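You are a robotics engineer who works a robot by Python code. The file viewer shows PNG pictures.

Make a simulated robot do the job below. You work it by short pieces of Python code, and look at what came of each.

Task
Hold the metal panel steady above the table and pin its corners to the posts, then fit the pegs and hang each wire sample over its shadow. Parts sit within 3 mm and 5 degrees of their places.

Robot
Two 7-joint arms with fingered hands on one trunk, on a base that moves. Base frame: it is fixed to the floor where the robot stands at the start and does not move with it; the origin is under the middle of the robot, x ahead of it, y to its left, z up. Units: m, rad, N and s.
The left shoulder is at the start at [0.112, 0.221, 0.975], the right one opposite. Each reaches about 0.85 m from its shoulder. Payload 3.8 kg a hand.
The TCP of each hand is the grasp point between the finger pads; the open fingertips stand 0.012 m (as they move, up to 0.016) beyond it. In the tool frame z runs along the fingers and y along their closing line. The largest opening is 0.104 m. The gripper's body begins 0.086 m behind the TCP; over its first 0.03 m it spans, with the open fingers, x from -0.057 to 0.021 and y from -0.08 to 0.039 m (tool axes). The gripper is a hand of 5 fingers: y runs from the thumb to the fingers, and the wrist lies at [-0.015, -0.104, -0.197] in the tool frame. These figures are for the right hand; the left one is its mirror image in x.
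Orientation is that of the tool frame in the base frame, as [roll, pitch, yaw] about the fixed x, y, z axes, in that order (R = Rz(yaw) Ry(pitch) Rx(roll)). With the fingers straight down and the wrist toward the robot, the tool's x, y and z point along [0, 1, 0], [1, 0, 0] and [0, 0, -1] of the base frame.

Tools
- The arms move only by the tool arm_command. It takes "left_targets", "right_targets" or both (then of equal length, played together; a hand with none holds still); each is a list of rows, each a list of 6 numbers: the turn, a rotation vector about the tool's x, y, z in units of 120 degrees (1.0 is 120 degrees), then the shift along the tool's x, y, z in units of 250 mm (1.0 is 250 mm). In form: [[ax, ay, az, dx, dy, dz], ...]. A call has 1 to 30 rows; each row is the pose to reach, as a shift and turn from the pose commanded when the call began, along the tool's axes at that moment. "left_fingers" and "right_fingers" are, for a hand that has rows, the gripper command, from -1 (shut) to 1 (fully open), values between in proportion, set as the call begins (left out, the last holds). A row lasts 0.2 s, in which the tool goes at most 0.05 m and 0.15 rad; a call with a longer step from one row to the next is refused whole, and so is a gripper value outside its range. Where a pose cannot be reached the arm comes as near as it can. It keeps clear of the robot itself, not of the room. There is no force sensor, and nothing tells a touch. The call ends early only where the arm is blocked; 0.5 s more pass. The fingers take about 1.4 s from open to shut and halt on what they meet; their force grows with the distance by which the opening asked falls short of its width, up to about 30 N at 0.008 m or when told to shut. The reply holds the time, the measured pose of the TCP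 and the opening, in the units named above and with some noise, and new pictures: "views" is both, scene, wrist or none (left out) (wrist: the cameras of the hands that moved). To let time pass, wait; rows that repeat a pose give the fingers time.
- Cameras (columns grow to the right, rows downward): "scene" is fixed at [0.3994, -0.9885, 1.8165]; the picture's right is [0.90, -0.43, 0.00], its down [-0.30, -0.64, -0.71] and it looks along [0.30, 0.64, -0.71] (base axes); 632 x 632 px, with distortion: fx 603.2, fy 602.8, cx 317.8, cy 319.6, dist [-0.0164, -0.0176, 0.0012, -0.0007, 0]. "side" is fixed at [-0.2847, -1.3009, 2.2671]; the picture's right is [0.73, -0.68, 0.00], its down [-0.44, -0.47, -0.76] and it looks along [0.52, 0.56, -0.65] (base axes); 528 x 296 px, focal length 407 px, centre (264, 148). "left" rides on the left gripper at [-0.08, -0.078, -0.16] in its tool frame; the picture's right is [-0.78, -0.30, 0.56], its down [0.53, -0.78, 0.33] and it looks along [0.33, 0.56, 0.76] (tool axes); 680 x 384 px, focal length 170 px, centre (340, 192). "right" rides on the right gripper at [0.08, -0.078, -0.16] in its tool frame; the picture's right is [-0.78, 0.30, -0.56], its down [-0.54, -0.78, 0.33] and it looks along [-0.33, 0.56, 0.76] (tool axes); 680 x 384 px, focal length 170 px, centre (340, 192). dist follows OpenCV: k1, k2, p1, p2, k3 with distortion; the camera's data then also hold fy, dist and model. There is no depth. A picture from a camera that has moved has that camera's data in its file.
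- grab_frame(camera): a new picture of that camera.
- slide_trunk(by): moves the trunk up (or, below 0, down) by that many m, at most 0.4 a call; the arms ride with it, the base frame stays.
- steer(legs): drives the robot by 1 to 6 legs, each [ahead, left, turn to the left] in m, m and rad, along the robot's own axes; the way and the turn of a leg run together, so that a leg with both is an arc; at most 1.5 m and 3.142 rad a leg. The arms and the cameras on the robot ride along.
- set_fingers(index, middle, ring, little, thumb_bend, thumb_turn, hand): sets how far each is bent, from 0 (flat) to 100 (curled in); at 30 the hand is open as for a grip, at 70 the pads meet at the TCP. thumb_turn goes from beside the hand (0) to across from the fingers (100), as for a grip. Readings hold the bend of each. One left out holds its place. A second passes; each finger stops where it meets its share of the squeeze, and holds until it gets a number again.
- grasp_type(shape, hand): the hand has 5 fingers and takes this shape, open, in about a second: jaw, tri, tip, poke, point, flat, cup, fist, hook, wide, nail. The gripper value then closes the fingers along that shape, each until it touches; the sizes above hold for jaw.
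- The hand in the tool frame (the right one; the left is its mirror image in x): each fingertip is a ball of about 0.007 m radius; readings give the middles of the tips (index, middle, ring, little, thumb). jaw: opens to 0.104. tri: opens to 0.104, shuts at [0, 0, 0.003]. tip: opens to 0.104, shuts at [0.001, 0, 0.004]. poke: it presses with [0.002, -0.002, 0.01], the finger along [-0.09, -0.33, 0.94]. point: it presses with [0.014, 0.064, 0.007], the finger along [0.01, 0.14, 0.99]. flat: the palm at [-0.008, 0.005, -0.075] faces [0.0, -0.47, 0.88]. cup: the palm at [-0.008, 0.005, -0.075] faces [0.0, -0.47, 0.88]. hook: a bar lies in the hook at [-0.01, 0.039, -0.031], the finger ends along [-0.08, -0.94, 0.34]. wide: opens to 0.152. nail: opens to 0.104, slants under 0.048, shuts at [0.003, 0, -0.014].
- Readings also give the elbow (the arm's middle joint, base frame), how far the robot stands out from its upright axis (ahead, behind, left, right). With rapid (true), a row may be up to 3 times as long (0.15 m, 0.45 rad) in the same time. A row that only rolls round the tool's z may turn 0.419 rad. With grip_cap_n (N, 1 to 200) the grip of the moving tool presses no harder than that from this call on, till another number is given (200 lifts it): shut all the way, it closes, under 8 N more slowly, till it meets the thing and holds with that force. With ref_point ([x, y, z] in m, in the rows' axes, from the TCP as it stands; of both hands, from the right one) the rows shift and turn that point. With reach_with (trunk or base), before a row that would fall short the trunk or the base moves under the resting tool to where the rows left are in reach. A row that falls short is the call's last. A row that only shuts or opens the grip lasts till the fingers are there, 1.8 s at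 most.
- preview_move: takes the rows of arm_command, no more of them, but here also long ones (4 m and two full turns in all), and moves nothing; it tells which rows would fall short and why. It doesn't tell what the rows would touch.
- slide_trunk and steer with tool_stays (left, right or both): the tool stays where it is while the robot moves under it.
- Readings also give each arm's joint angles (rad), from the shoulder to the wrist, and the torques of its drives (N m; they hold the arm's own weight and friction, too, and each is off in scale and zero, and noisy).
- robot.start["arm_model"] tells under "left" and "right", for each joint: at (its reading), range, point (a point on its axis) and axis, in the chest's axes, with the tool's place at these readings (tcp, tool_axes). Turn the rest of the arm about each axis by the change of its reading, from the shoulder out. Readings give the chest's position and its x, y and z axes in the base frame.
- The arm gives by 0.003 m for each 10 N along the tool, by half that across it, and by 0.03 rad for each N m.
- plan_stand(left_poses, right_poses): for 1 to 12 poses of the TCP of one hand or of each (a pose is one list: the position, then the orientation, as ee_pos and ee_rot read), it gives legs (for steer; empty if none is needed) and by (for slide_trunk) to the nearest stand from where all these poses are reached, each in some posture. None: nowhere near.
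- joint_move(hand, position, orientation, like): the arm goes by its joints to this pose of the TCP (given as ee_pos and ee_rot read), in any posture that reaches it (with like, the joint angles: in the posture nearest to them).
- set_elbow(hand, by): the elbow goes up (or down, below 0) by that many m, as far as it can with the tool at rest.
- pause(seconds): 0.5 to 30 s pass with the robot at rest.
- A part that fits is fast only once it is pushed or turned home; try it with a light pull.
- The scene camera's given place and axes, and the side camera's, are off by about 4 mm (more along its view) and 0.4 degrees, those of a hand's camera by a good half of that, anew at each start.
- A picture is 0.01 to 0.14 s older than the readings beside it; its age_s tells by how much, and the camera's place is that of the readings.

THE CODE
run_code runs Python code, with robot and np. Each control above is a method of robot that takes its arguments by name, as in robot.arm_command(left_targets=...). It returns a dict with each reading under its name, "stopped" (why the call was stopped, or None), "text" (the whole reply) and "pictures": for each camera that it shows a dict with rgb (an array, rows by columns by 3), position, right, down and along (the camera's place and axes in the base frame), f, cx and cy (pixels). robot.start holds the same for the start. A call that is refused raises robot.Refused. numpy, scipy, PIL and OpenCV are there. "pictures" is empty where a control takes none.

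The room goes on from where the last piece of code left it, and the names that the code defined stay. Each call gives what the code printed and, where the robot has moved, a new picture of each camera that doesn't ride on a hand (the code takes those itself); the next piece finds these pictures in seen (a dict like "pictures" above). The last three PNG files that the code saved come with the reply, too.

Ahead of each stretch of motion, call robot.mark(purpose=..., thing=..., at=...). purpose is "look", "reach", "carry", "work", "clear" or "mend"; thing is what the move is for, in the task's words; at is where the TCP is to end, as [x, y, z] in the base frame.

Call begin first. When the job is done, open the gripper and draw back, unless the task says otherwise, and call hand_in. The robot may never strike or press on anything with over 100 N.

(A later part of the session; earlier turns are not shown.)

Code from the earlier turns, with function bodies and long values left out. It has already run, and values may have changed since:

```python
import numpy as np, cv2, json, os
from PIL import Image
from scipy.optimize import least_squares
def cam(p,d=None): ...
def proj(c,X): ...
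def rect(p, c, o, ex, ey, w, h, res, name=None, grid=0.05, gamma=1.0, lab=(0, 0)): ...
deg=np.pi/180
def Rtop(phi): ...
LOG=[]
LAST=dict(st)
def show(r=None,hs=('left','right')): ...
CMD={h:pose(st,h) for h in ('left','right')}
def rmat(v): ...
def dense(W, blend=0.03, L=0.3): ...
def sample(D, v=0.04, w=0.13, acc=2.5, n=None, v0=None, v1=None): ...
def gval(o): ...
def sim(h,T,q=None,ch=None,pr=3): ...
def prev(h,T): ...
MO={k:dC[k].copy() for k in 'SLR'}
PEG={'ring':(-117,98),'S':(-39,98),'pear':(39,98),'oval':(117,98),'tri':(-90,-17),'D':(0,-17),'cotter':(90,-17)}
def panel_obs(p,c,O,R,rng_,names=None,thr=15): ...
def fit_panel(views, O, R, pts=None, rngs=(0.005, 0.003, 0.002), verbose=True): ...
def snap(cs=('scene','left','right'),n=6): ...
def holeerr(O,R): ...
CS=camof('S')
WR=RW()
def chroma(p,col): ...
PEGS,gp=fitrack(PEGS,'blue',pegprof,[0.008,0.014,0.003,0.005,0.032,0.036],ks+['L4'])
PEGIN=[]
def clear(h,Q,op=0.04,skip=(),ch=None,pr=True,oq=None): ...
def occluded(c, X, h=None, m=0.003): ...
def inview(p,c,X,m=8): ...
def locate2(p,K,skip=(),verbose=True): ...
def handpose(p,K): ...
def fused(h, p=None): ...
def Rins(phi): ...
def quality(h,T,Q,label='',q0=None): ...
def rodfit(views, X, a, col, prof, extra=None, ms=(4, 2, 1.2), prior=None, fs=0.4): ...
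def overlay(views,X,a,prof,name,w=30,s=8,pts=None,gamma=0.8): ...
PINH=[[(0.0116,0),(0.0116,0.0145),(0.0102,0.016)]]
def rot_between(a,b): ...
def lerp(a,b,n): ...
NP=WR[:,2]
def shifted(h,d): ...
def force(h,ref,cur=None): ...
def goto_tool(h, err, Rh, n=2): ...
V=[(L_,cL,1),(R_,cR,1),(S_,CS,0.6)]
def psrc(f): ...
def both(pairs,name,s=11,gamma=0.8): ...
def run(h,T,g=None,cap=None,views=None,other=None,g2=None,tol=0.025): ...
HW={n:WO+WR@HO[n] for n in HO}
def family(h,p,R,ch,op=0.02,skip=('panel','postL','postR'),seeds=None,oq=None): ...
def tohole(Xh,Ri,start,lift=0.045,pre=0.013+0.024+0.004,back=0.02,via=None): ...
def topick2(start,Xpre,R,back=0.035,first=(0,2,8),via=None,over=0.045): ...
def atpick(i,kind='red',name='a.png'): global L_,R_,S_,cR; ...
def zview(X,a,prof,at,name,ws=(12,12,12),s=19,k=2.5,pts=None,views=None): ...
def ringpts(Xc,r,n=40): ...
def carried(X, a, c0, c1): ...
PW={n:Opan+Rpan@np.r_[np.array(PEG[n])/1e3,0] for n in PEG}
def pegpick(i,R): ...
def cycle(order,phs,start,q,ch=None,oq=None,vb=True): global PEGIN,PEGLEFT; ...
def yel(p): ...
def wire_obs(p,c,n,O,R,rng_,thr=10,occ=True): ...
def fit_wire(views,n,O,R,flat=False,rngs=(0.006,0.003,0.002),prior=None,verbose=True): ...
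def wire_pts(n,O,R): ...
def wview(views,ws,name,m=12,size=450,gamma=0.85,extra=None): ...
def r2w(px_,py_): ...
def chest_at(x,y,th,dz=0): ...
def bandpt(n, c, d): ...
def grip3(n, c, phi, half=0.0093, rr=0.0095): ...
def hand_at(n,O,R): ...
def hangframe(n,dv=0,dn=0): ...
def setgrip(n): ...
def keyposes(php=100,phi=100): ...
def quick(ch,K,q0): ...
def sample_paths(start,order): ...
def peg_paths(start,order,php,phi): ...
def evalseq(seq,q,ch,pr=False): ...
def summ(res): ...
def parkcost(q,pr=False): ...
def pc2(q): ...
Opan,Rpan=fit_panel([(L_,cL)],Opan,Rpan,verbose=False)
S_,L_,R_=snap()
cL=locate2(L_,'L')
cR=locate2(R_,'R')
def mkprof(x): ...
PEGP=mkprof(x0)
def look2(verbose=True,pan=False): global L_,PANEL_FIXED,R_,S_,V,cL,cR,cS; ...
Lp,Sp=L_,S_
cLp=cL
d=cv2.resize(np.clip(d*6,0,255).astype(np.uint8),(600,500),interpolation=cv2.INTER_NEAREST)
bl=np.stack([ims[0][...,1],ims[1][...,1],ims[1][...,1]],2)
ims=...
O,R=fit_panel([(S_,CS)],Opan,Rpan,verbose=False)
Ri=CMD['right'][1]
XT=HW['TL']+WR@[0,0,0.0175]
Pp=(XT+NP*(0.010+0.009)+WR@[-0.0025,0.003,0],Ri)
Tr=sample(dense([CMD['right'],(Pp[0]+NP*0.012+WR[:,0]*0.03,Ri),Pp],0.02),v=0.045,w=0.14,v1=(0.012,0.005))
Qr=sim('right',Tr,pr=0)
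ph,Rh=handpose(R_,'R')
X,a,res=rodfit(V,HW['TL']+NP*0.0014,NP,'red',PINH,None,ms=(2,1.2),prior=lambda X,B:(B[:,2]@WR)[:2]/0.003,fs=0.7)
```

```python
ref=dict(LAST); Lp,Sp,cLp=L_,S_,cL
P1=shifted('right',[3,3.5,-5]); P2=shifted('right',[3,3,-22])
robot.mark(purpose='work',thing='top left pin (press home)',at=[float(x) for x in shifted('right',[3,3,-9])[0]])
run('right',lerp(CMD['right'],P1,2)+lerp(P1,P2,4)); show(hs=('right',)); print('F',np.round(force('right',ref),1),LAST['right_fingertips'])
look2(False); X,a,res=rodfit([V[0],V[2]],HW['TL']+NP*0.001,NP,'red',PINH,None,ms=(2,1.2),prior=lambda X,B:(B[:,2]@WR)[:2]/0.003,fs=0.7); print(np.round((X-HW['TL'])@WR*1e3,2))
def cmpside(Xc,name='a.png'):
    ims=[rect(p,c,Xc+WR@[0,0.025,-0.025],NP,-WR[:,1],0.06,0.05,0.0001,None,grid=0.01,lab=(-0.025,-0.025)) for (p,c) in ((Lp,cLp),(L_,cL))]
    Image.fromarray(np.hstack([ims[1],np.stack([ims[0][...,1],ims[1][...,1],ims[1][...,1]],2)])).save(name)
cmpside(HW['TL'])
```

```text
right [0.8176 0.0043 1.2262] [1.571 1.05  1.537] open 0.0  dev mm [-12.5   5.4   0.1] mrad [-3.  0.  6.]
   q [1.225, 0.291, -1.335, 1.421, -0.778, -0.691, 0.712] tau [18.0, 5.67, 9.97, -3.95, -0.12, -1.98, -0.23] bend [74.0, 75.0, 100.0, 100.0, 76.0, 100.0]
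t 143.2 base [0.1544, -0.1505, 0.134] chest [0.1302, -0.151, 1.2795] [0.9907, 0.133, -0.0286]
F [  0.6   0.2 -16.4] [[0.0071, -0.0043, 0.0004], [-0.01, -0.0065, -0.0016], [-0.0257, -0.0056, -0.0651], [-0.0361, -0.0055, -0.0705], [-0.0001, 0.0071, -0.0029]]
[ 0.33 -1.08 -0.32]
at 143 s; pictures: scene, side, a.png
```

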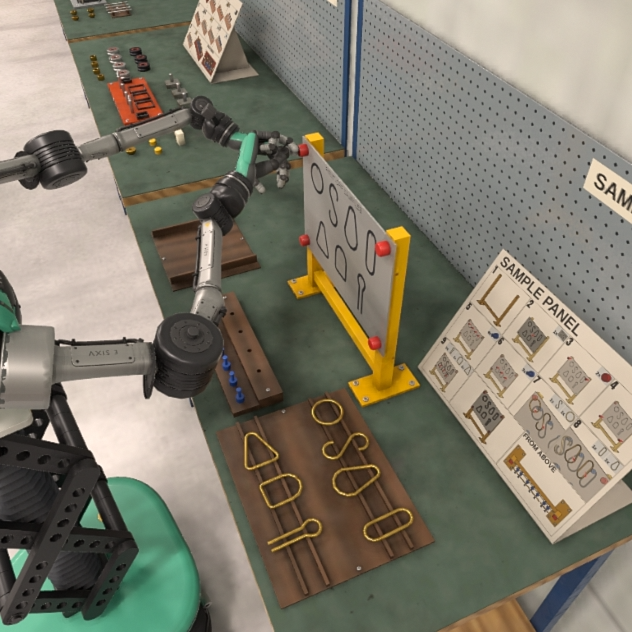

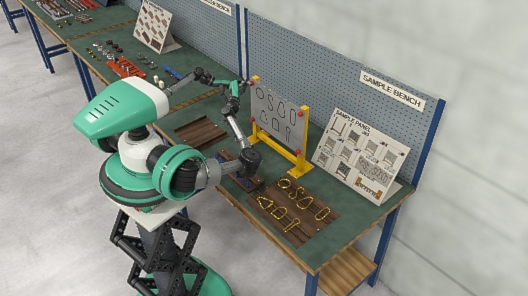

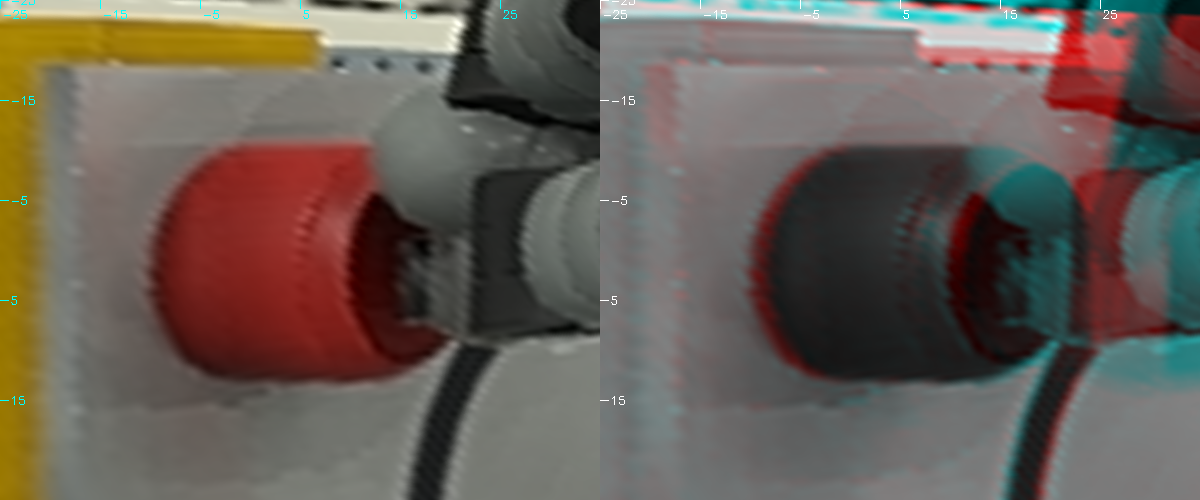

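```python
DP=0.0143
Rk_=Rtop(112*deg); pk=pegpick(6,Rk_)
T=topick2(CMD['right'],pk+[0,0,0.013],Rk_,first=(8,22),back=0.025,over=0.035); Q=sim('right',T,pr=0); quality('right',T,Q); clear('right',Q[2:],0.02,('peg6','rack2')); prev('right',T)
robot.mark(purpose='reach',thing='peg for the oval',at=[float(x) for x in pk])
run('right',T,g=gval(0.021)); show(hs=('right',)); print(LAST['right_fingertips'])
def atpeg(i,name='a.png'):
    global S_,L_,R_,cR,cL
    S_,L_,R_=snap(); cR=locate2(R_,'R'); ph,Rh=handpose(R_,'R'); pf,Rf=fused('right',R_); X=PEGS[i]
    print('peg in tool (cam)',np.round((X-ph)@Rh*1e3,1),' (fused)',np.round((X-pf)@Rf*1e3,1),'tilt',np.round(Rh[2],3))
    cL=locate2(L_,'L',verbose=False); overlay([(R_,cR,1),(S_,CS,1),(L_,cL,1)],X+[0,0,0.0],np.array([0,0,1.]),PEGP,name,w=30,s=7); return (X-ph)@Rh,(X-pf)@Rf,Rh
e1,e2,Rh=atpeg(6)
O,R=fit_panel([(S_,CS)],Opan,Rpan,verbose=False); holeerr(O,R); O,R=fit_panel([(S_,CS),(L_,cL)],Opan,Rpan,verbose=False); holeerr(O,R)
for n in HW:
    X,a,res=rodfit([(L_,cL,1),(S_,CS,0.8)],HW[n]+NP*0.0005,NP,'red',PINH,None,ms=(2,1.2),prior=lambda X,B:(B[:,2]@WR)[:2]/0.003,fs=0.7); print(n,'res %.2f'%res,np.round((X-HW[n])@WR*1e3,2))
```

```text
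n 20 end [ 0.53  1.07 -1.02  2.18  0.45 -1.06  0.94] margin 0.25 maxdq 0.12 travel 5.6 min|j6| 0.69 err 0.0000 elbow [ 0.32 -0.59  1.14]
clear mm: rack 6@17, NTL 13@0, peg5 18@17, panel 28@0, table 30@17, postL 31@0
every row is in reach
right fingertips at the last pose, as now bent (base frame): [[0.568, -0.256, 0.902], [0.572, -0.272, 0.904], [0.579, -0.286, 0.967], [0.582, -0.297, 0.972], [0.581, -0.258, 0.904]]
right [ 0.5768 -0.2577  0.9146] [ 3.129 -0.004  1.914] open 0.0117  dev mm [ 1.1  3.2 13. ] mrad [  8. -11.  -3.]
   q [0.541, 1.086, -1.005, 2.218, 0.452, -1.072, 0.96] tau [0.71, 5.65, -1.36, -1.43, 1.07, -1.12, -0.3] bend [73.0, 74.0, 95.0, 96.0, 78.0, 100.0]
t 147.7 base [0.1547, -0.1506, 0.134] chest [0.1336, -0.1507, 1.2793] [0.9907, 0.1326, -0.0304]
[[0.0079, 0.0023, -0.0014], [-0.01, -0.0004, -0.0047], [-0.0248, -0.0068, -0.0551], [-0.0353, -0.0074, -0.0615], [0.0011, 0.0084, -0.0057]]
locate R 3 6 0 d [-0.4  0.5  2.3  0.1  2.2 -0. ] res 0.24
peg in tool (cam) [-1.3 -0.3 39. ]  (fused) [-2.3 -1.7 40. ] tilt [ 0.006  0.015 -1.   ]
TL [-1.13 -2.18 -0.32]  TR [-1.13 -2.61 -0.52]  BL [-1.41 -2.18 -0.32]  BR [-1.41 -2.61 -0.51]  
TL [ 0.34  0.99 -0.12]  TR [ 0.34 -0.42  0.35]  BL [-0.56  0.99 -0.31]  BR [-0.57 -0.42  0.16]  
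TL res 0.22 [-0.77  1.72  0.2 ]
TR res 0.25 [0.21 0.98 0.82]
BL res 0.26 [ 0.    0.01 -0.35]
BR res 0.35 [ 1.52  1.11 -0.05]
at 153 s; pictures: scene, side, a.png
```

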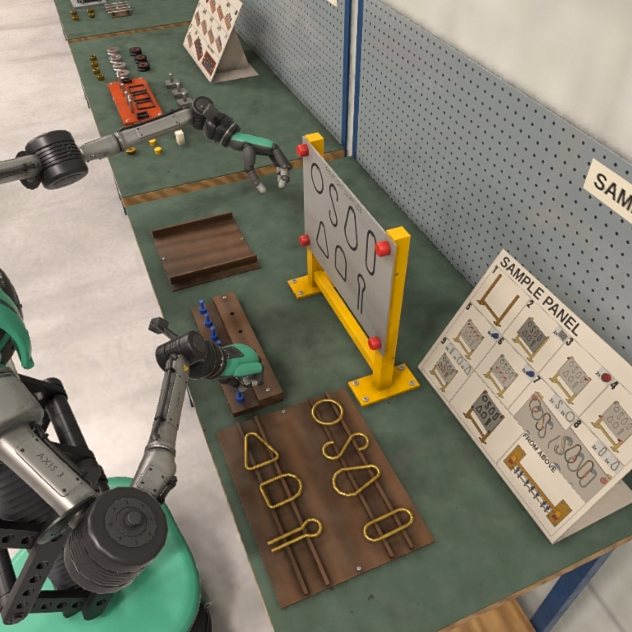

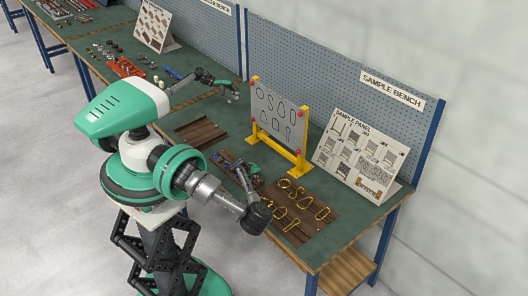

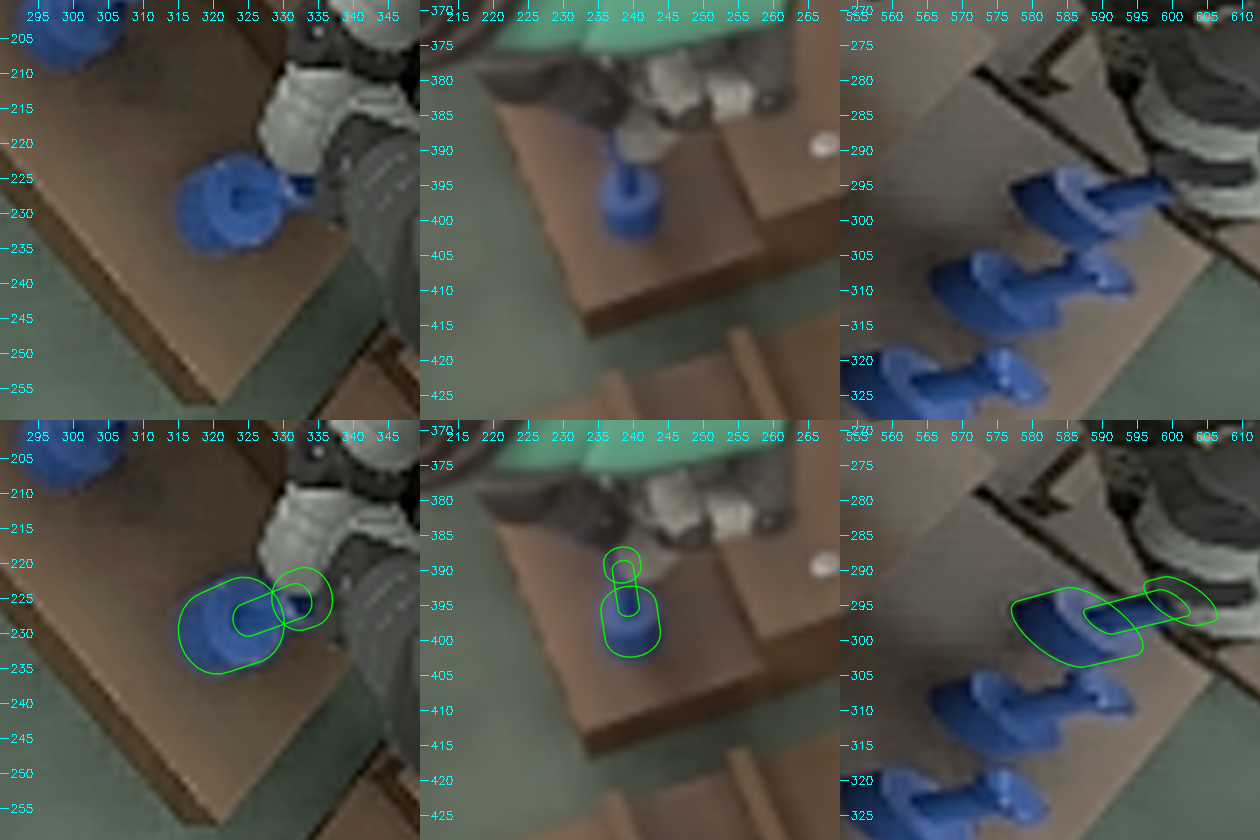

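```python
print(LAST['text'][-700:]); print([ (round(l['clock'],1),l['right_opening'],l['right_bend']) for l in LOG[-7:]])
robot.mark(purpose='mend',thing='peg for the oval (fingers stayed crossed)',at=[float(x) for x in CMD['right'][0]+[0,0,0.028]])
run('right',lerp(CMD['right'],(CMD['right'][0]+[0,0,0.028],CMD['right'][1]),3)); show(hs=('right',)); print(LAST['right_fingertips'])
S_,L_,R_=snap(); both([[(R_,(300,180,380,260)),(S_,(200,340,280,420)),(L_,(570,250,650,330))]],'a.png',s=6)
```

```text
, 74.0, 95.0, 96.0, 78.0, 100.0]
right_fingertips: [[0.0079, 0.0023, -0.0014], [-0.01, -0.0004, -0.0047], [-0.0248, -0.0068, -0.0551], [-0.0353, -0.0074, -0.0615], [0.0011, 0.0084, -0.0057]]
right_joint angles: [0.541, 1.086, -1.005, 2.218, 0.452, -1.072, 0.96]
right_joint torques: [0.71, 5.65, -1.36, -1.43, 1.07, -1.12, -0.3]
right_elbow: [0.3274, -0.5979, 1.1481]
right joints allow a turn about the tool's z of: [1.222, -3.84]
trunk travel left (down, up): [-0.349, 0.107]
robot x, y, heading: [0.1547, -0.1506, 0.134]
stands out: [0.755, 0.358, 0.413, 0.541]
chest position: [0.1336, -0.1507, 1.2793]
chest axes: [[0.9907, 0.1326, -0.0304], [-0.1327, 0.9912, -0.0005], [0.0301, 0.0045, 0.9995]]
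[(127.4, 0.0312, [58.0, 59.0, 95.0, 96.0, 57.0, 100.0]), (131.1, 0.0, [71.0, 73.0, 100.0, 100.0, 76.0, 100.0]), (132.5, 0.0, [72.0, 73.0, 100.0, 100.0, 76.0, 100.0]), (133.8, 0.02, [63.0, 63.0, 96.0, 96.0, 62.0, 100.0]), (136.7, 0.0, [71.0, 72.0, 100.0, 100.0, 74.0, 100.0]), (143.2, 0.0, [74.0, 75.0, 100.0, 100.0, 76.0, 100.0]), (147.7, 0.0117, [73.0, 74.0, 95.0, 96.0, 78.0, 100.0])]
right [ 0.5748 -0.2631  0.931 ] [ 3.141 -0.002  1.911] open 0.0117  dev mm [-0.9 -2.2  1.4] mrad [ 2.  0. -6.]
   q [0.564, 1.108, -0.983, 2.258, 0.506, -1.117, 0.948] tau [9.42, 4.62, 6.15, 2.8, -0.51, 0.29, -0.1] bend [72.0, 74.0, 95.0, 96.0, 79.0, 100.0]
t 154.1 base [0.1546, -0.1506, 0.134] chest [0.1345, -0.1525, 1.2781] [0.9907, 0.1327, -0.0319]
[[0.0079, 0.0041, 0.0004], [-0.01, -0.0004, -0.0047], [-0.0248, -0.0068, -0.0551], [-0.0353, -0.0074, -0.0615], [0.0013, 0.0074, -0.0048]]
at 159 s; pictures: scene, side, a.png
```

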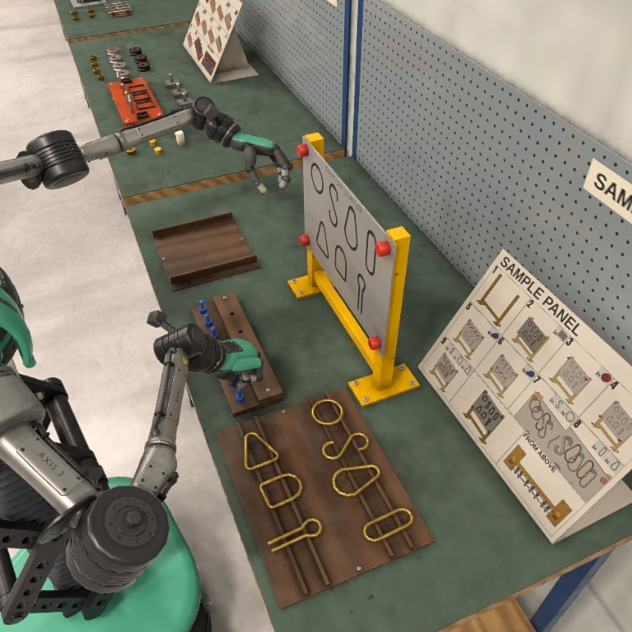

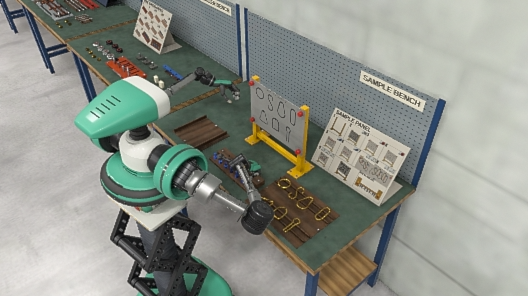

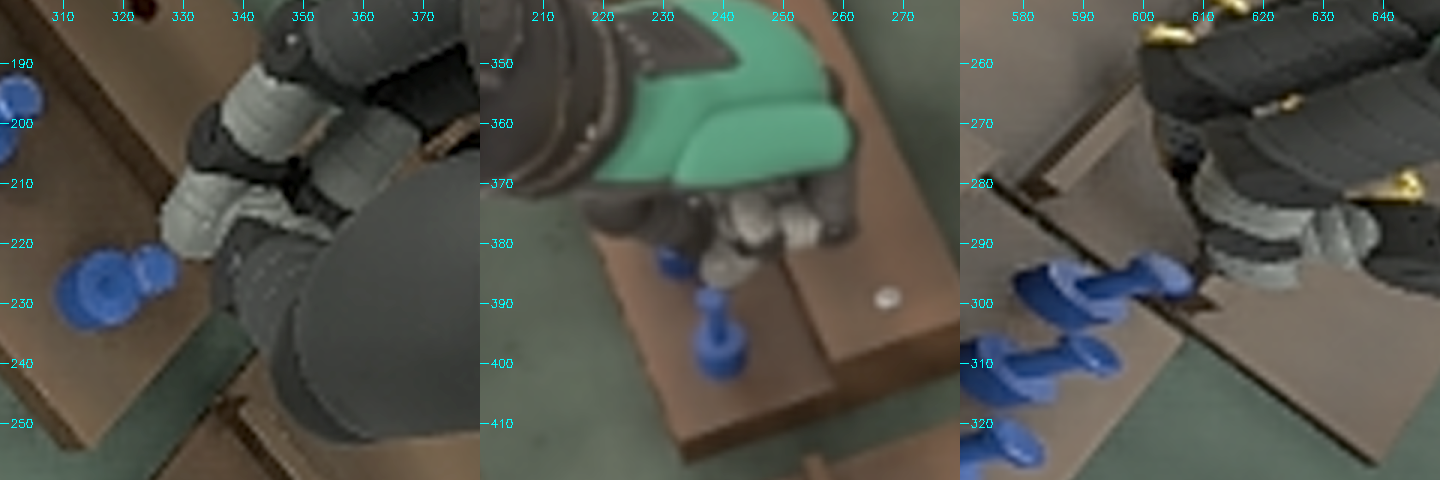

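```python
run('right',[CMD['right']],g=gval(0.055)); show(hs=('right',)); print(LAST['right_fingertips'])
```

```text
right [ 0.575  -0.2631  0.9306] [-3.141  0.     1.911] open 0.0533  dev mm [-0.7 -2.2  1. ] mrad [-0.  1. -6.]
   q [0.564, 1.107, -0.984, 2.257, 0.506, -1.117, 0.948] tau [8.87, 5.0, 6.2, 3.02, -0.56, 0.38, -0.05] bend [49.0, 49.0, 95.0, 96.0, 50.0, 100.0]
t 162.1 base [0.1546, -0.1506, 0.134] chest [0.1346, -0.1526, 1.2781] [0.9906, 0.1327, -0.0319]
[[0.008, 0.0336, 0.0035], [-0.0078, 0.0355, 0.0045], [-0.0248, -0.0068, -0.0551], [-0.0353, -0.0074, -0.0615], [0.0001, -0.0347, 0.0024]]
at 162 s; pictures: scene, side
```

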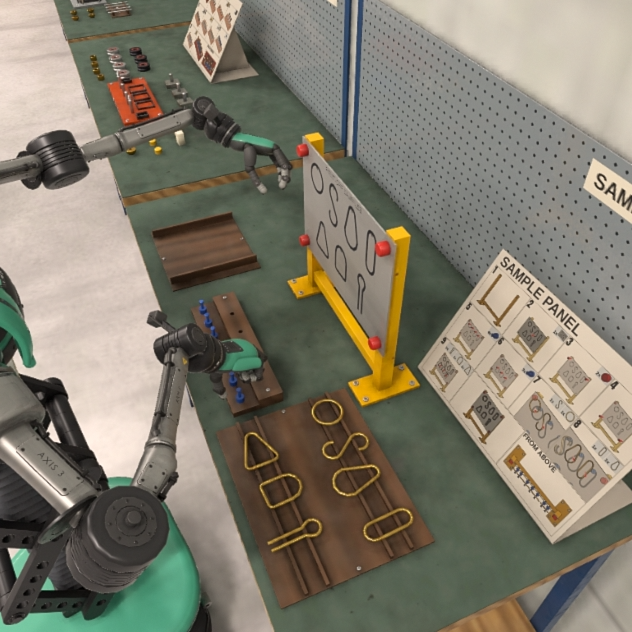

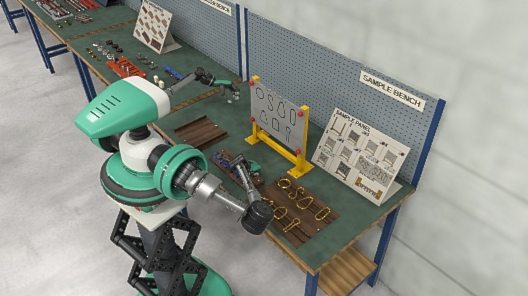

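```python
e1,e2,Rh=atpeg(6)
err=(e1*0.7+e2*0.3)-np.array([0,0.001,DP+0.013]); print(np.round(err*1e3,1))
robot.mark(purpose='reach',thing='peg for the oval',at=[float(x) for x in pk])
run('right',lerp(CMD['right'],(CMD['right'][0]+Rh@err,CMD['right'][1]),4),g=gval(0.021)); show(hs=('right',)); print(LAST['right_fingertips'])
e1,e2,Rh=atpeg(6)
```

```text
locate R 3 7 0 d [ 1.1  0.1  1.9  0.   0.9 -0.8] res 0.25
peg in tool (cam) [ 1.2  3.2 55.5]  (fused) [ 1.5  2.4 55.7] tilt [ 0.001 -0.002 -1.   ]
[ 1.3  2.  28.2]
right [ 0.577  -0.2596  0.9012] [-3.141  0.     1.911] open 0.0194  dev mm [-0.1 -0.6 -0.2] mrad [-0.  1. -6.]
   q [0.553, 1.075, -1.04, 2.197, 0.44, -1.068, 0.969] tau [8.63, 5.41, 6.2, 3.58, -0.59, 0.38, -0.02] bend [62.0, 62.0, 95.0, 96.0, 63.0, 100.0]
t 163.4 base [0.1546, -0.1506, 0.134] chest [0.1346, -0.1526, 1.2777] [0.9906, 0.1327, -0.0321]
[[0.0094, 0.0176, 0.0034], [-0.0091, 0.0173, 0.0042], [-0.0248, -0.0068, -0.0551], [-0.0353, -0.0074, -0.0615], [0.0001, -0.0167, 0.0034]]
locate R 3 6 0 d [ 0.7  0.   2.1 -0.9  1.   0. ] res 0.26
peg in tool (cam) [-0.8  0.6 27. ]  (fused) [-0.6 -0.2 27.4] tilt [ 0.002 -0.001 -1.   ]
at 163 s; pictures: scene, side, a.png
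```

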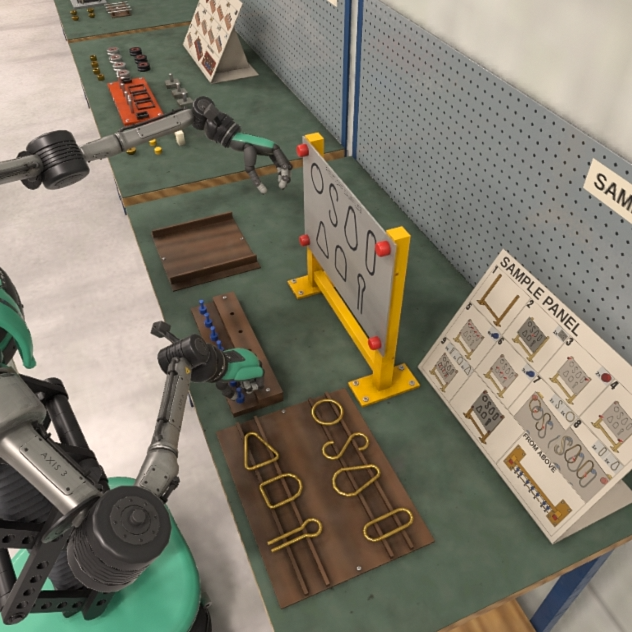

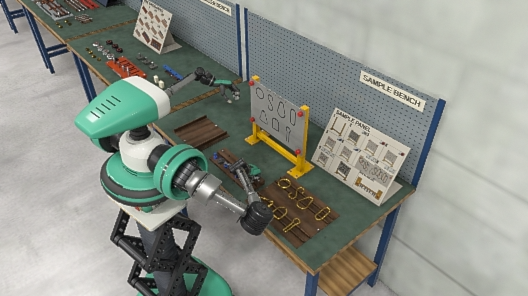

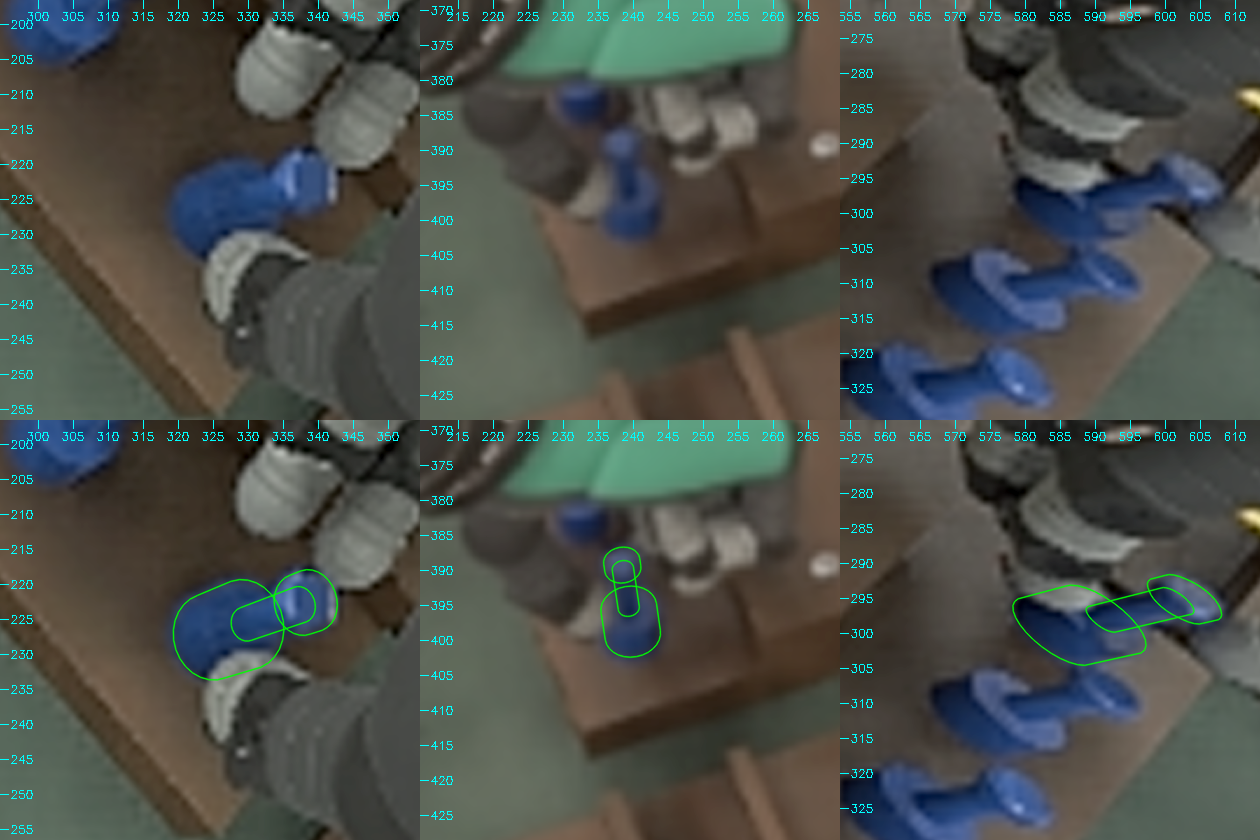

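```python
goto_tool('right',np.array([-0.6,-0.9,12.7])/1e3,Rh,3); run('right',[CMD['right']],g=gval(0.005)); show(hs=('right',)); print(LAST['right_fingertips'])
e1,e2,Rh=atpeg(6)
```

```text
right [ 0.5755 -0.2589  0.8887] [3.138 0.    1.913] open 0.0101  dev mm [-1.  1.  0.] mrad [ 1. -3. -4.]
   q [0.531, 1.066, -1.051, 2.176, 0.401, -1.04, 0.979] tau [7.91, 5.54, 5.25, 1.82, -0.46, -0.21, -0.14] bend [67.0, 69.0, 98.0, 99.0, 67.0, 100.0]
t 165.5 base [0.1546, -0.1505, 0.134] chest [0.1355, -0.1514, 1.2775] [0.9907, 0.1327, -0.0317]
[[0.0081, 0.012, 0.0039], [-0.0099, 0.0108, 0.0021], [-0.0261, -0.0064, -0.0593], [-0.0353, -0.0067, -0.0658], [-0.0004, -0.0083, 0.0016]]
locate R 3 6 0 d [ 1.8  0.2  4.2  0.5  2.6 -0.9] res 0.25
peg in tool (cam) [-1.6  2.1 14. ]  (fused) [-1.9  0.2 14.5] tilt [ 0.003  0.006 -1.   ]
at 165 s; pictures: scene, side, a.png
```

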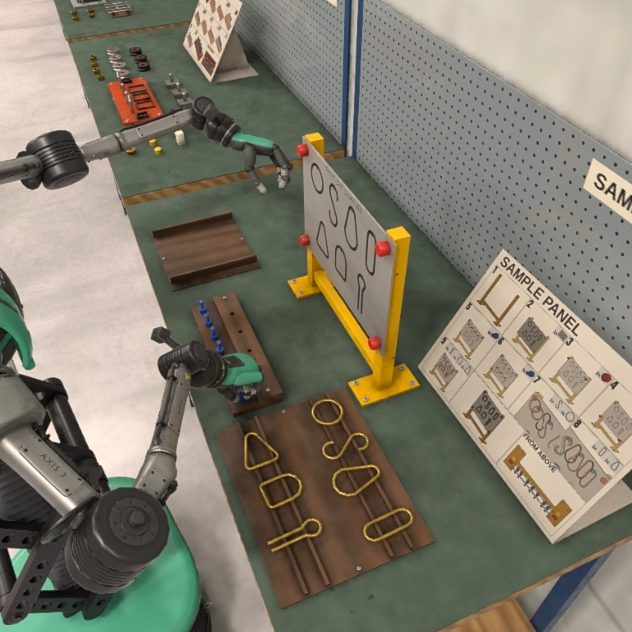

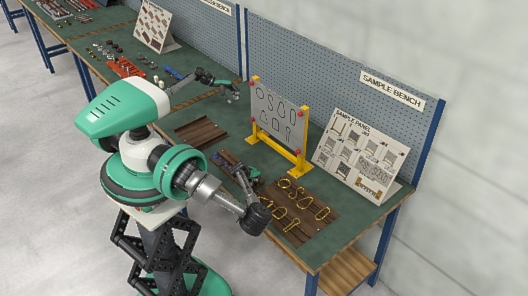

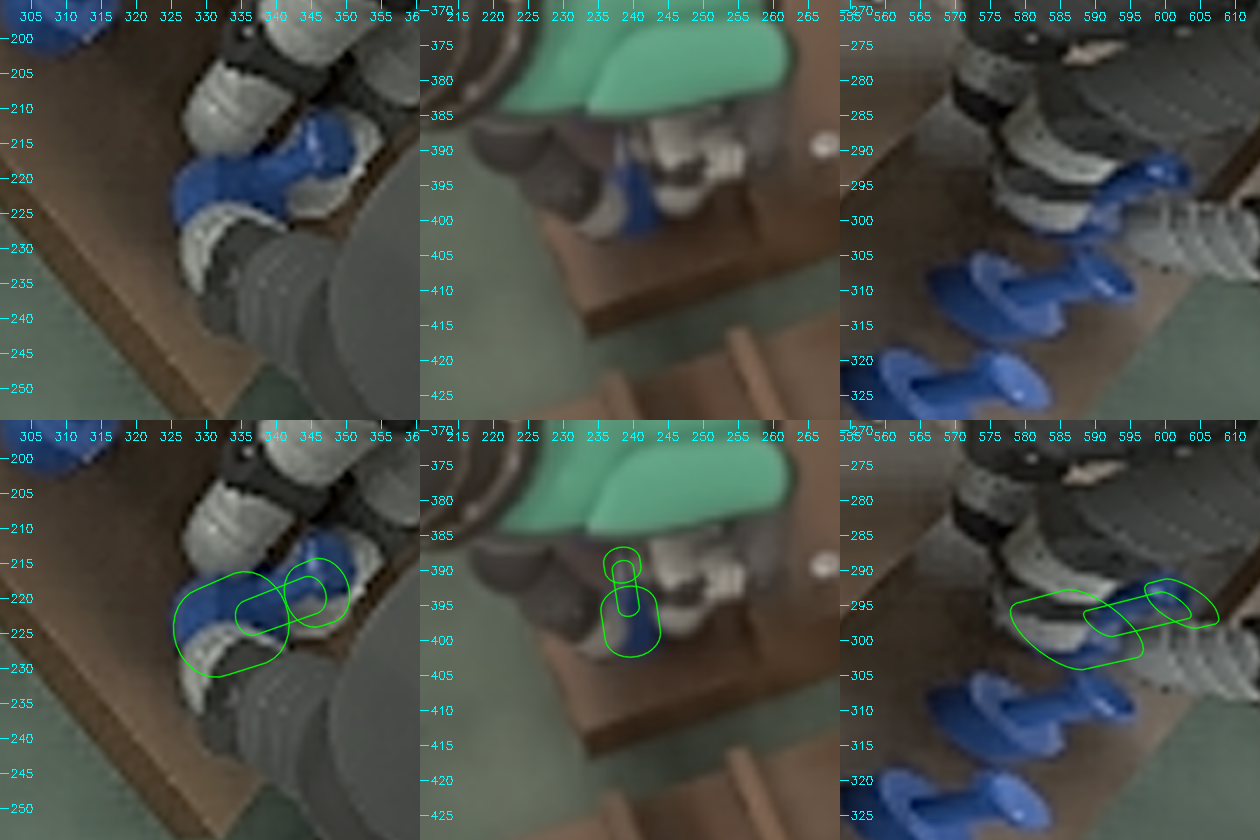

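```python
V=[(L_,cL,0.8),(R_,cR,1),(S_,CS,0.6)]
ph,Rh=handpose(R_,'R'); a0=Rh@np.array([0,0.1,-1]); a0/=np.linalg.norm(a0)
X,a,res=rodfit(V,PEGS[6]+Rh[:,1]*0.0005,a0,'blue',PEGP,ms=(2,1.2,0.8),fs=0.3,prior=lambda X,B:np.r_[(X[2]-PEGS[6][2]-0.0005)/0.0001])
print(res,'base shift',np.round((X-PEGS[6])@Rh*1e3,1),'in tool',np.round((X-ph)@Rh*1e3,1),'axis',np.round(a@Rh,3)); overlay(V,X+0*a,a,PEGP,'a.png',w=26,s=9)
tips=ph+np.array(LAST['right_fingertips'])[[0,1,4]]@Rh.T; hh=(tips-X)@a; print('height',np.round(hh*1e3,1),'radial',np.round(np.linalg.norm(tips-X-hh[:,None]*a,axis=1)*1e3,1))
print(np.round(force('right',LOG[-3]),1))
```

```text
0.2317514775412564 base shift [ 1.1  0.3 -0.5] in tool [-0.5  2.4 13.5] axis [-0.027  0.143 -0.989]
height [10.7 12.8 10.3] radial [12.  11.3 12.3]
[ 0.9 -4.3 -1.3]
at 165 s; pictures: a.png
```

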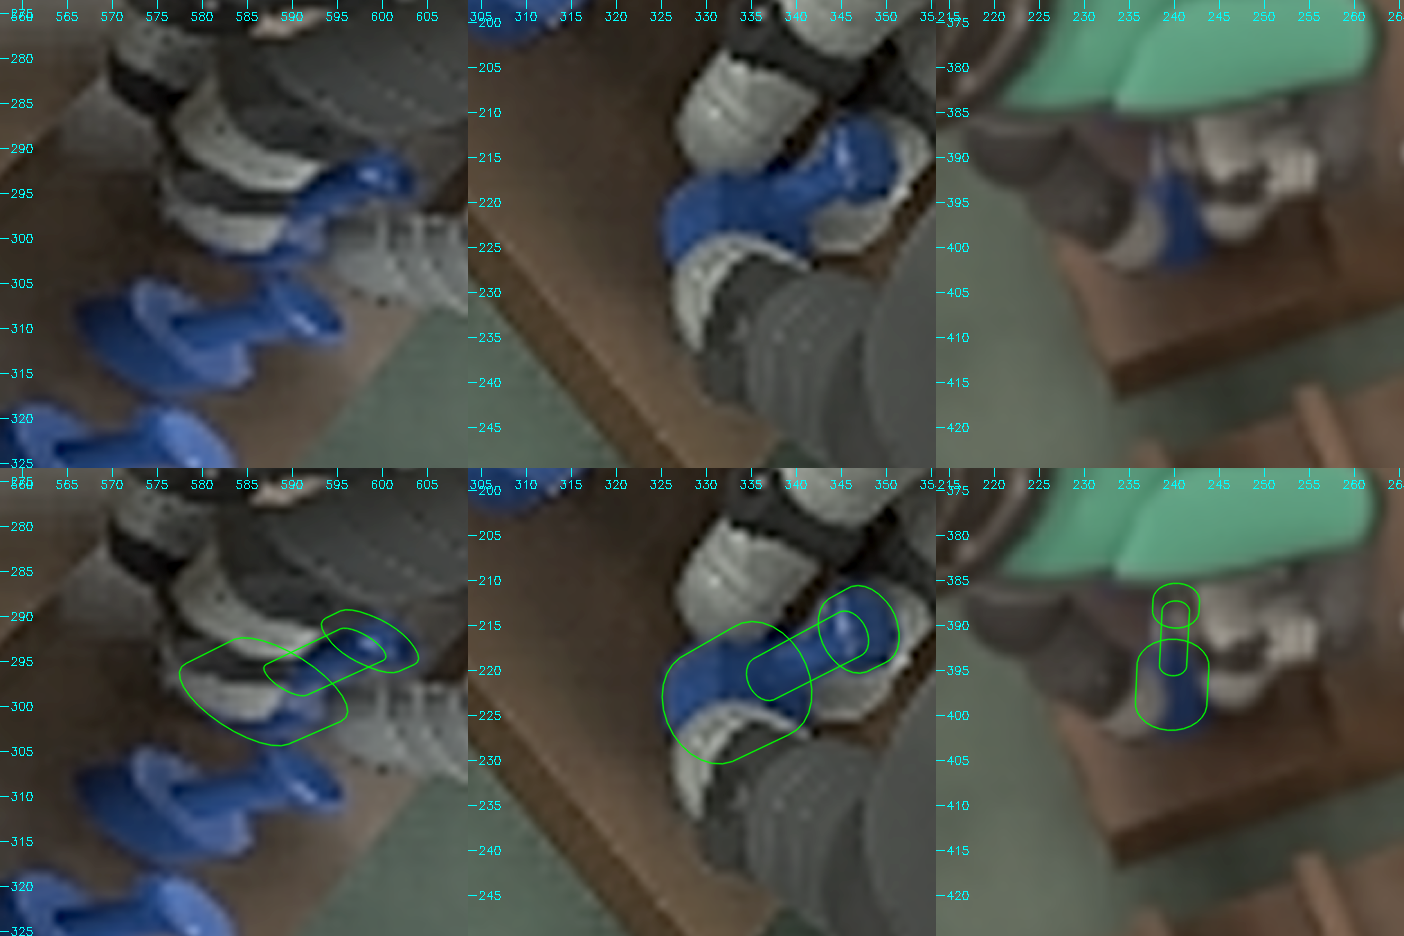

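```python
Rp_=R_; cRp,Xp,ap=cR,X,a
robot.mark(purpose='carry',thing='peg for the oval',at=[float(x) for x in PW['oval']+NP*0.03])
run('right',lerp(CMD['right'],(CMD['right'][0]+[0,0,0.006],CMD['right'][1]),2)); show(hs=('right',)); print(LAST['right_fingertips'])
S_,L_,R_=snap(); cR=locate2(R_,'R',skip=[('blue',6)]); cL=locate2(L_,'L',skip=[('blue',6)],verbose=False); V=[(L_,cL,0.8),(R_,cR,1),(S_,CS,0.6)]
X,a=carried(Xp,ap,cRp,cR); X,a,res=rodfit(V,X,a,'blue',PEGP,ms=(2,1.2,0.8),fs=0.3); ph,Rh=handpose(R_,'R')
print(res,'base',np.round((X-PEGS[6])*1e3,1),'in tool',np.round((X-ph)@Rh*1e3,1),'axis',np.round(a@Rh,3)); overlay(V,X,a,PEGP,'a.png',w=26,s=9); both([[(Rp_,(312,200,356,246)),(R_,(312,200,356,246))]],'b.png')
```

```text
right [ 0.5762 -0.2607  0.8944] [-3.14  -0.002  1.911] open 0.0092  dev mm [-0.3 -0.8 -0.3] mrad [ 1.  2. -6.]
   q [0.538, 1.073, -1.044, 2.187, 0.422, -1.051, 0.972] tau [9.24, 4.92, 6.27, 3.64, -0.46, 0.28, -0.1] bend [67.0, 67.0, 100.0, 100.0, 67.0, 100.0]
t 166.4 base [0.1547, -0.1506, 0.134] chest [0.1356, -0.1509, 1.278] [0.9906, 0.1326, -0.0321]
[[0.0103, 0.011, 0.0038], [-0.008, 0.0112, 0.0028], [-0.0243, -0.0063, -0.0646], [-0.0376, -0.0049, -0.0703], [0.0001, -0.0101, 0.0011]]
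locate R 3 6 0 d [ 0.1 -0.5  2.3 -0.4  2.7 -0.9] res 0.28
0.21141869033897798 base [0.5 0.3 5.3] in tool [ 0.3  2.9 14.7] axis [-0.051  0.109 -0.993]
at 166 s; pictures: scene, side, a.png, b.png
```

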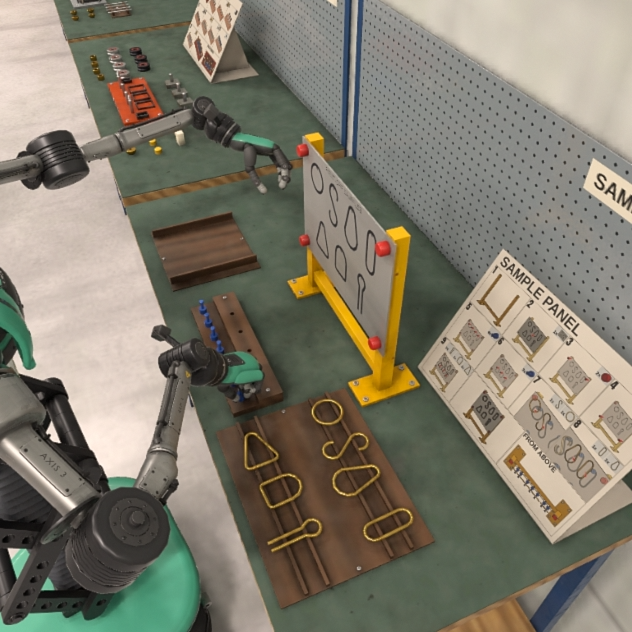

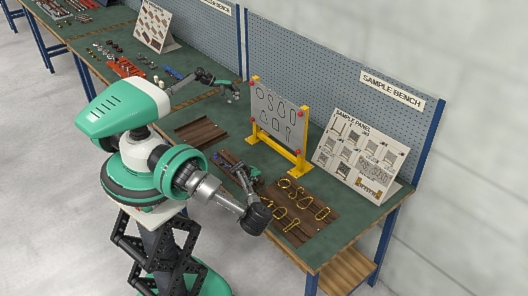

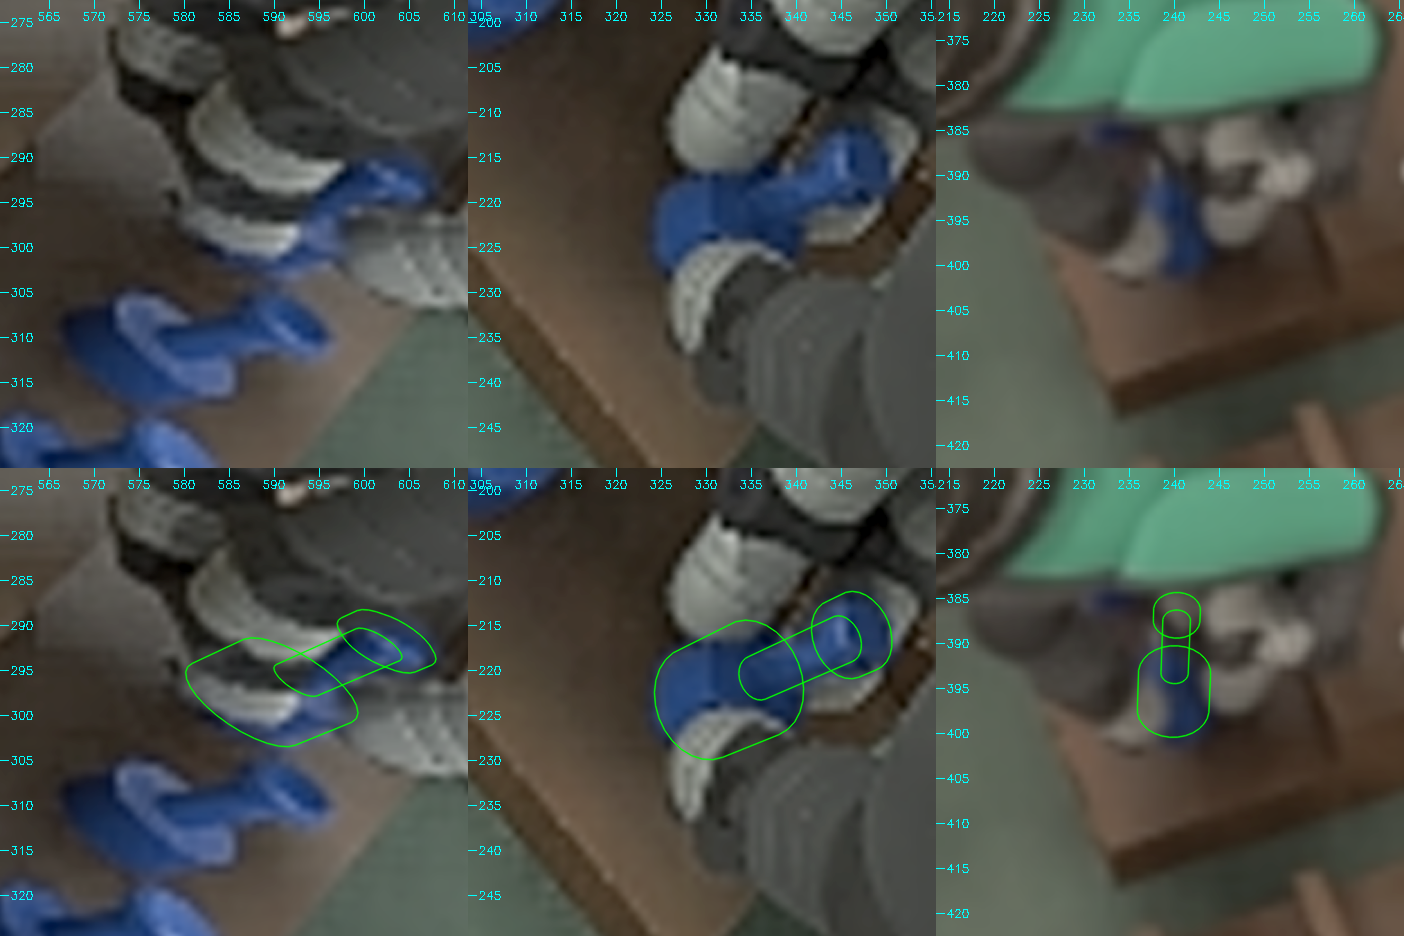

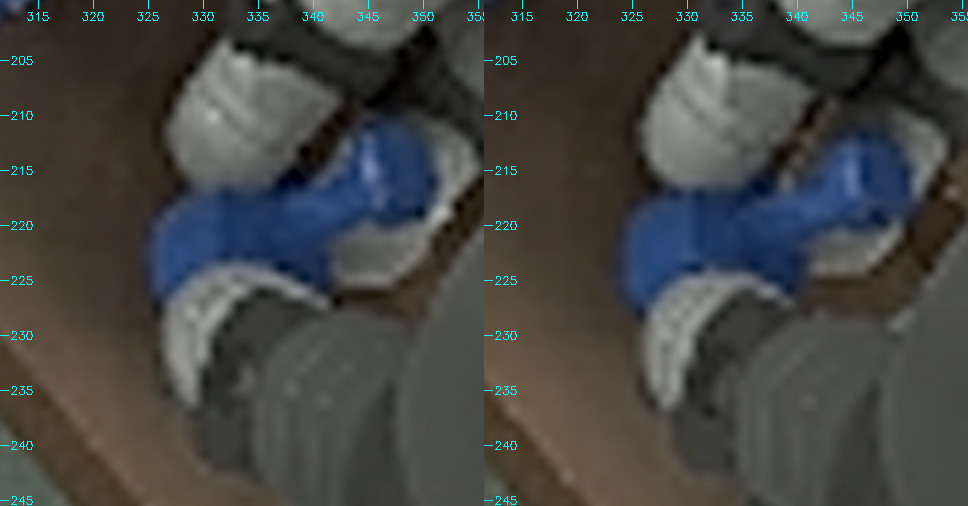

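```python
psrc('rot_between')
PEGLEFT=set(range(6)); it=(X-ph)@Rh; at=a@Rh
def pegpose(n,it,at,phi,gap,off=(0,0)):
    Ri=Rins(phi*deg); Ri=rot_between(Ri@at,NP)@Ri; return (PW[n]+WR@[off[0]/1e3,off[1]/1e3,gap]-Ri@it,Ri)
def carry_to(P,lift=0.035,back=0.02,v0=(0.015,0.008)):
    p,R0=CMD['right']; W=[CMD['right'],(p+[0,0,lift],R0),(P[0]+NP*back,P[1]),P]
    return sample(dense(W,0.025),v=0.045,w=0.14,v0=v0,v1=(0.012,0.005))
def relcam(p,K,near=None,verbose=False):
    # camera pose relative to the panel's pattern (panel fixed at Opan, Rpan)
    c0=CS if K=='S' else cam(p,MO[K]); sg=np.array([.0005]*3+[.002]*3) if K=='S' else np.array([.003]*3+[.002]*3); d=np.zeros(6)
    def mk(d): c=dict(c0); c['t']=c0['t']+d[3:]; c['R']=rmat(d[:3])@c0['R']; return c
    for rg in (0.006,0.003,0.002):
        c=mk(d); Q,U,N=panel_obs(p,c,Opan,Rpan,rg); X=Opan+Q@Rpan.T; ok=inview(p,c,X,4)&~occluded(c,X,m=0.001)
        B=[proj(c,PW[n]+np.outer(np.linspace(0,0.034,8),NP)) for n in PEGIN]+[proj(c,wire_pts(n,*WPOSE[n])) for n in WPOSE]
        if B:
            B=np.concatenate(B); sc=np.linalg.norm(proj(c,X+WR[:,1]*0.001)-proj(c,X),axis=1); ok&=np.linalg.norm(U[:,None]-B[None],axis=2).min(1)>np.maximum(sc*7.5,3)
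        X,U,N=X[ok],U[ok],N[ok]; w=np.ones(len(X)) if near is None else 1/np.sqrt(1+(np.linalg.norm(X-near,axis=1)/0.12)**2)
        s=least_squares(lambda d:np.r_[d/sg,np.sum((proj(mk(d),X)-U)*N,1)*w/0.3],d,loss='cauchy',x_scale=0.001,max_nfev=10); d=s.x
    if verbose: print('rel',K,len(X),np.round(d*1e3,1),'res %.2f'%(np.median(np.abs(s.fun[6:]/w))*0.3) if len(X) else '')
    p['c']=mk(d); return p['c']
WPOSE={}
def look3(near=None,verbose=True):
    global S_,L_,R_,cL,cR,cS,V
    S_,L_,R_=snap(); cL=relcam(L_,'L',near,verbose); cR=relcam(R_,'R',near,verbose); cS=relcam(S_,'S',near,verbose); V=[(L_,cL,0.8),(R_,cR,1),(S_,cS,0.7)]
PW={n:Opan+Rpan@np.r_[np.array(PEG[n])/1e3,0] for n in PEG}
P=pegpose('oval',it,at,115,0.019,off=(-1.5,2)); T=carry_to(P); Q=sim('right',T,pr=0); quality('right',T,Q); clear('right',Q[2:],0.01); prev('right',T)
run('right',T); show(hs=('right',)); look3(PW['oval']); ph,Rh=handpose(R_,'R')
X,a,res=rodfit(V,ph+Rh@it,Rh@at,'blue',PEGP,ms=(3,1.5,1),fs=0.3); print(res,'base',np.round((X-PW['oval'])@WR*1e3,2),'axis',np.round(a@WR,3),'in tool',np.round((X-ph)@Rh*1e3,1),np.round(a@Rh,3))
overlay(V,X,a,PEGP,'a.png',w=26,s=9,pts=ringpts(PW['oval'],0.0032,16)); zview(X,a,[[(0.003,0),(0.003,-0.009)]],X-a*0.009,'b.png',ws=(16,12,12),s=14,pts=ringpts(PW['oval'],0.0032))
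```

```text
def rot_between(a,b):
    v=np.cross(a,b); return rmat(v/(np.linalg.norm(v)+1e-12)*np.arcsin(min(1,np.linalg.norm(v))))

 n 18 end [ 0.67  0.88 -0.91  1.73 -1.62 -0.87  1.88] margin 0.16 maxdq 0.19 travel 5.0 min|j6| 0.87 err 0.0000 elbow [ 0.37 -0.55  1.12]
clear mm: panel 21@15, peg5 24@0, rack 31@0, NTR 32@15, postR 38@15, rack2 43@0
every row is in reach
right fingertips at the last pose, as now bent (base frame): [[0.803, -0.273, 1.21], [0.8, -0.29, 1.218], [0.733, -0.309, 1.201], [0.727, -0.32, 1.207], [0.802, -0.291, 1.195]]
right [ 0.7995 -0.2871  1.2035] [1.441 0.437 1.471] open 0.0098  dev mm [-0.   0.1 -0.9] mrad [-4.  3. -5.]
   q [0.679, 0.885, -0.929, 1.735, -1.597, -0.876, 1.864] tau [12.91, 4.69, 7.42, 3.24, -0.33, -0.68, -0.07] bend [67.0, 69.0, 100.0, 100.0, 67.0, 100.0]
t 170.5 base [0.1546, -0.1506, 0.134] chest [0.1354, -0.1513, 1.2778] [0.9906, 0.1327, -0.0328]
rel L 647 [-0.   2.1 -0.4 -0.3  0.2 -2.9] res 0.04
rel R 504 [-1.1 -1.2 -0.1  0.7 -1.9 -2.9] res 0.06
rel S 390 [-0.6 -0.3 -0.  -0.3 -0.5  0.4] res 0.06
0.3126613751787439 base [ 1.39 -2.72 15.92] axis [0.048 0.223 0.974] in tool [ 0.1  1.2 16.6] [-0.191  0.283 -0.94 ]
at 170 s; pictures: scene, side, a.png, b.png
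```

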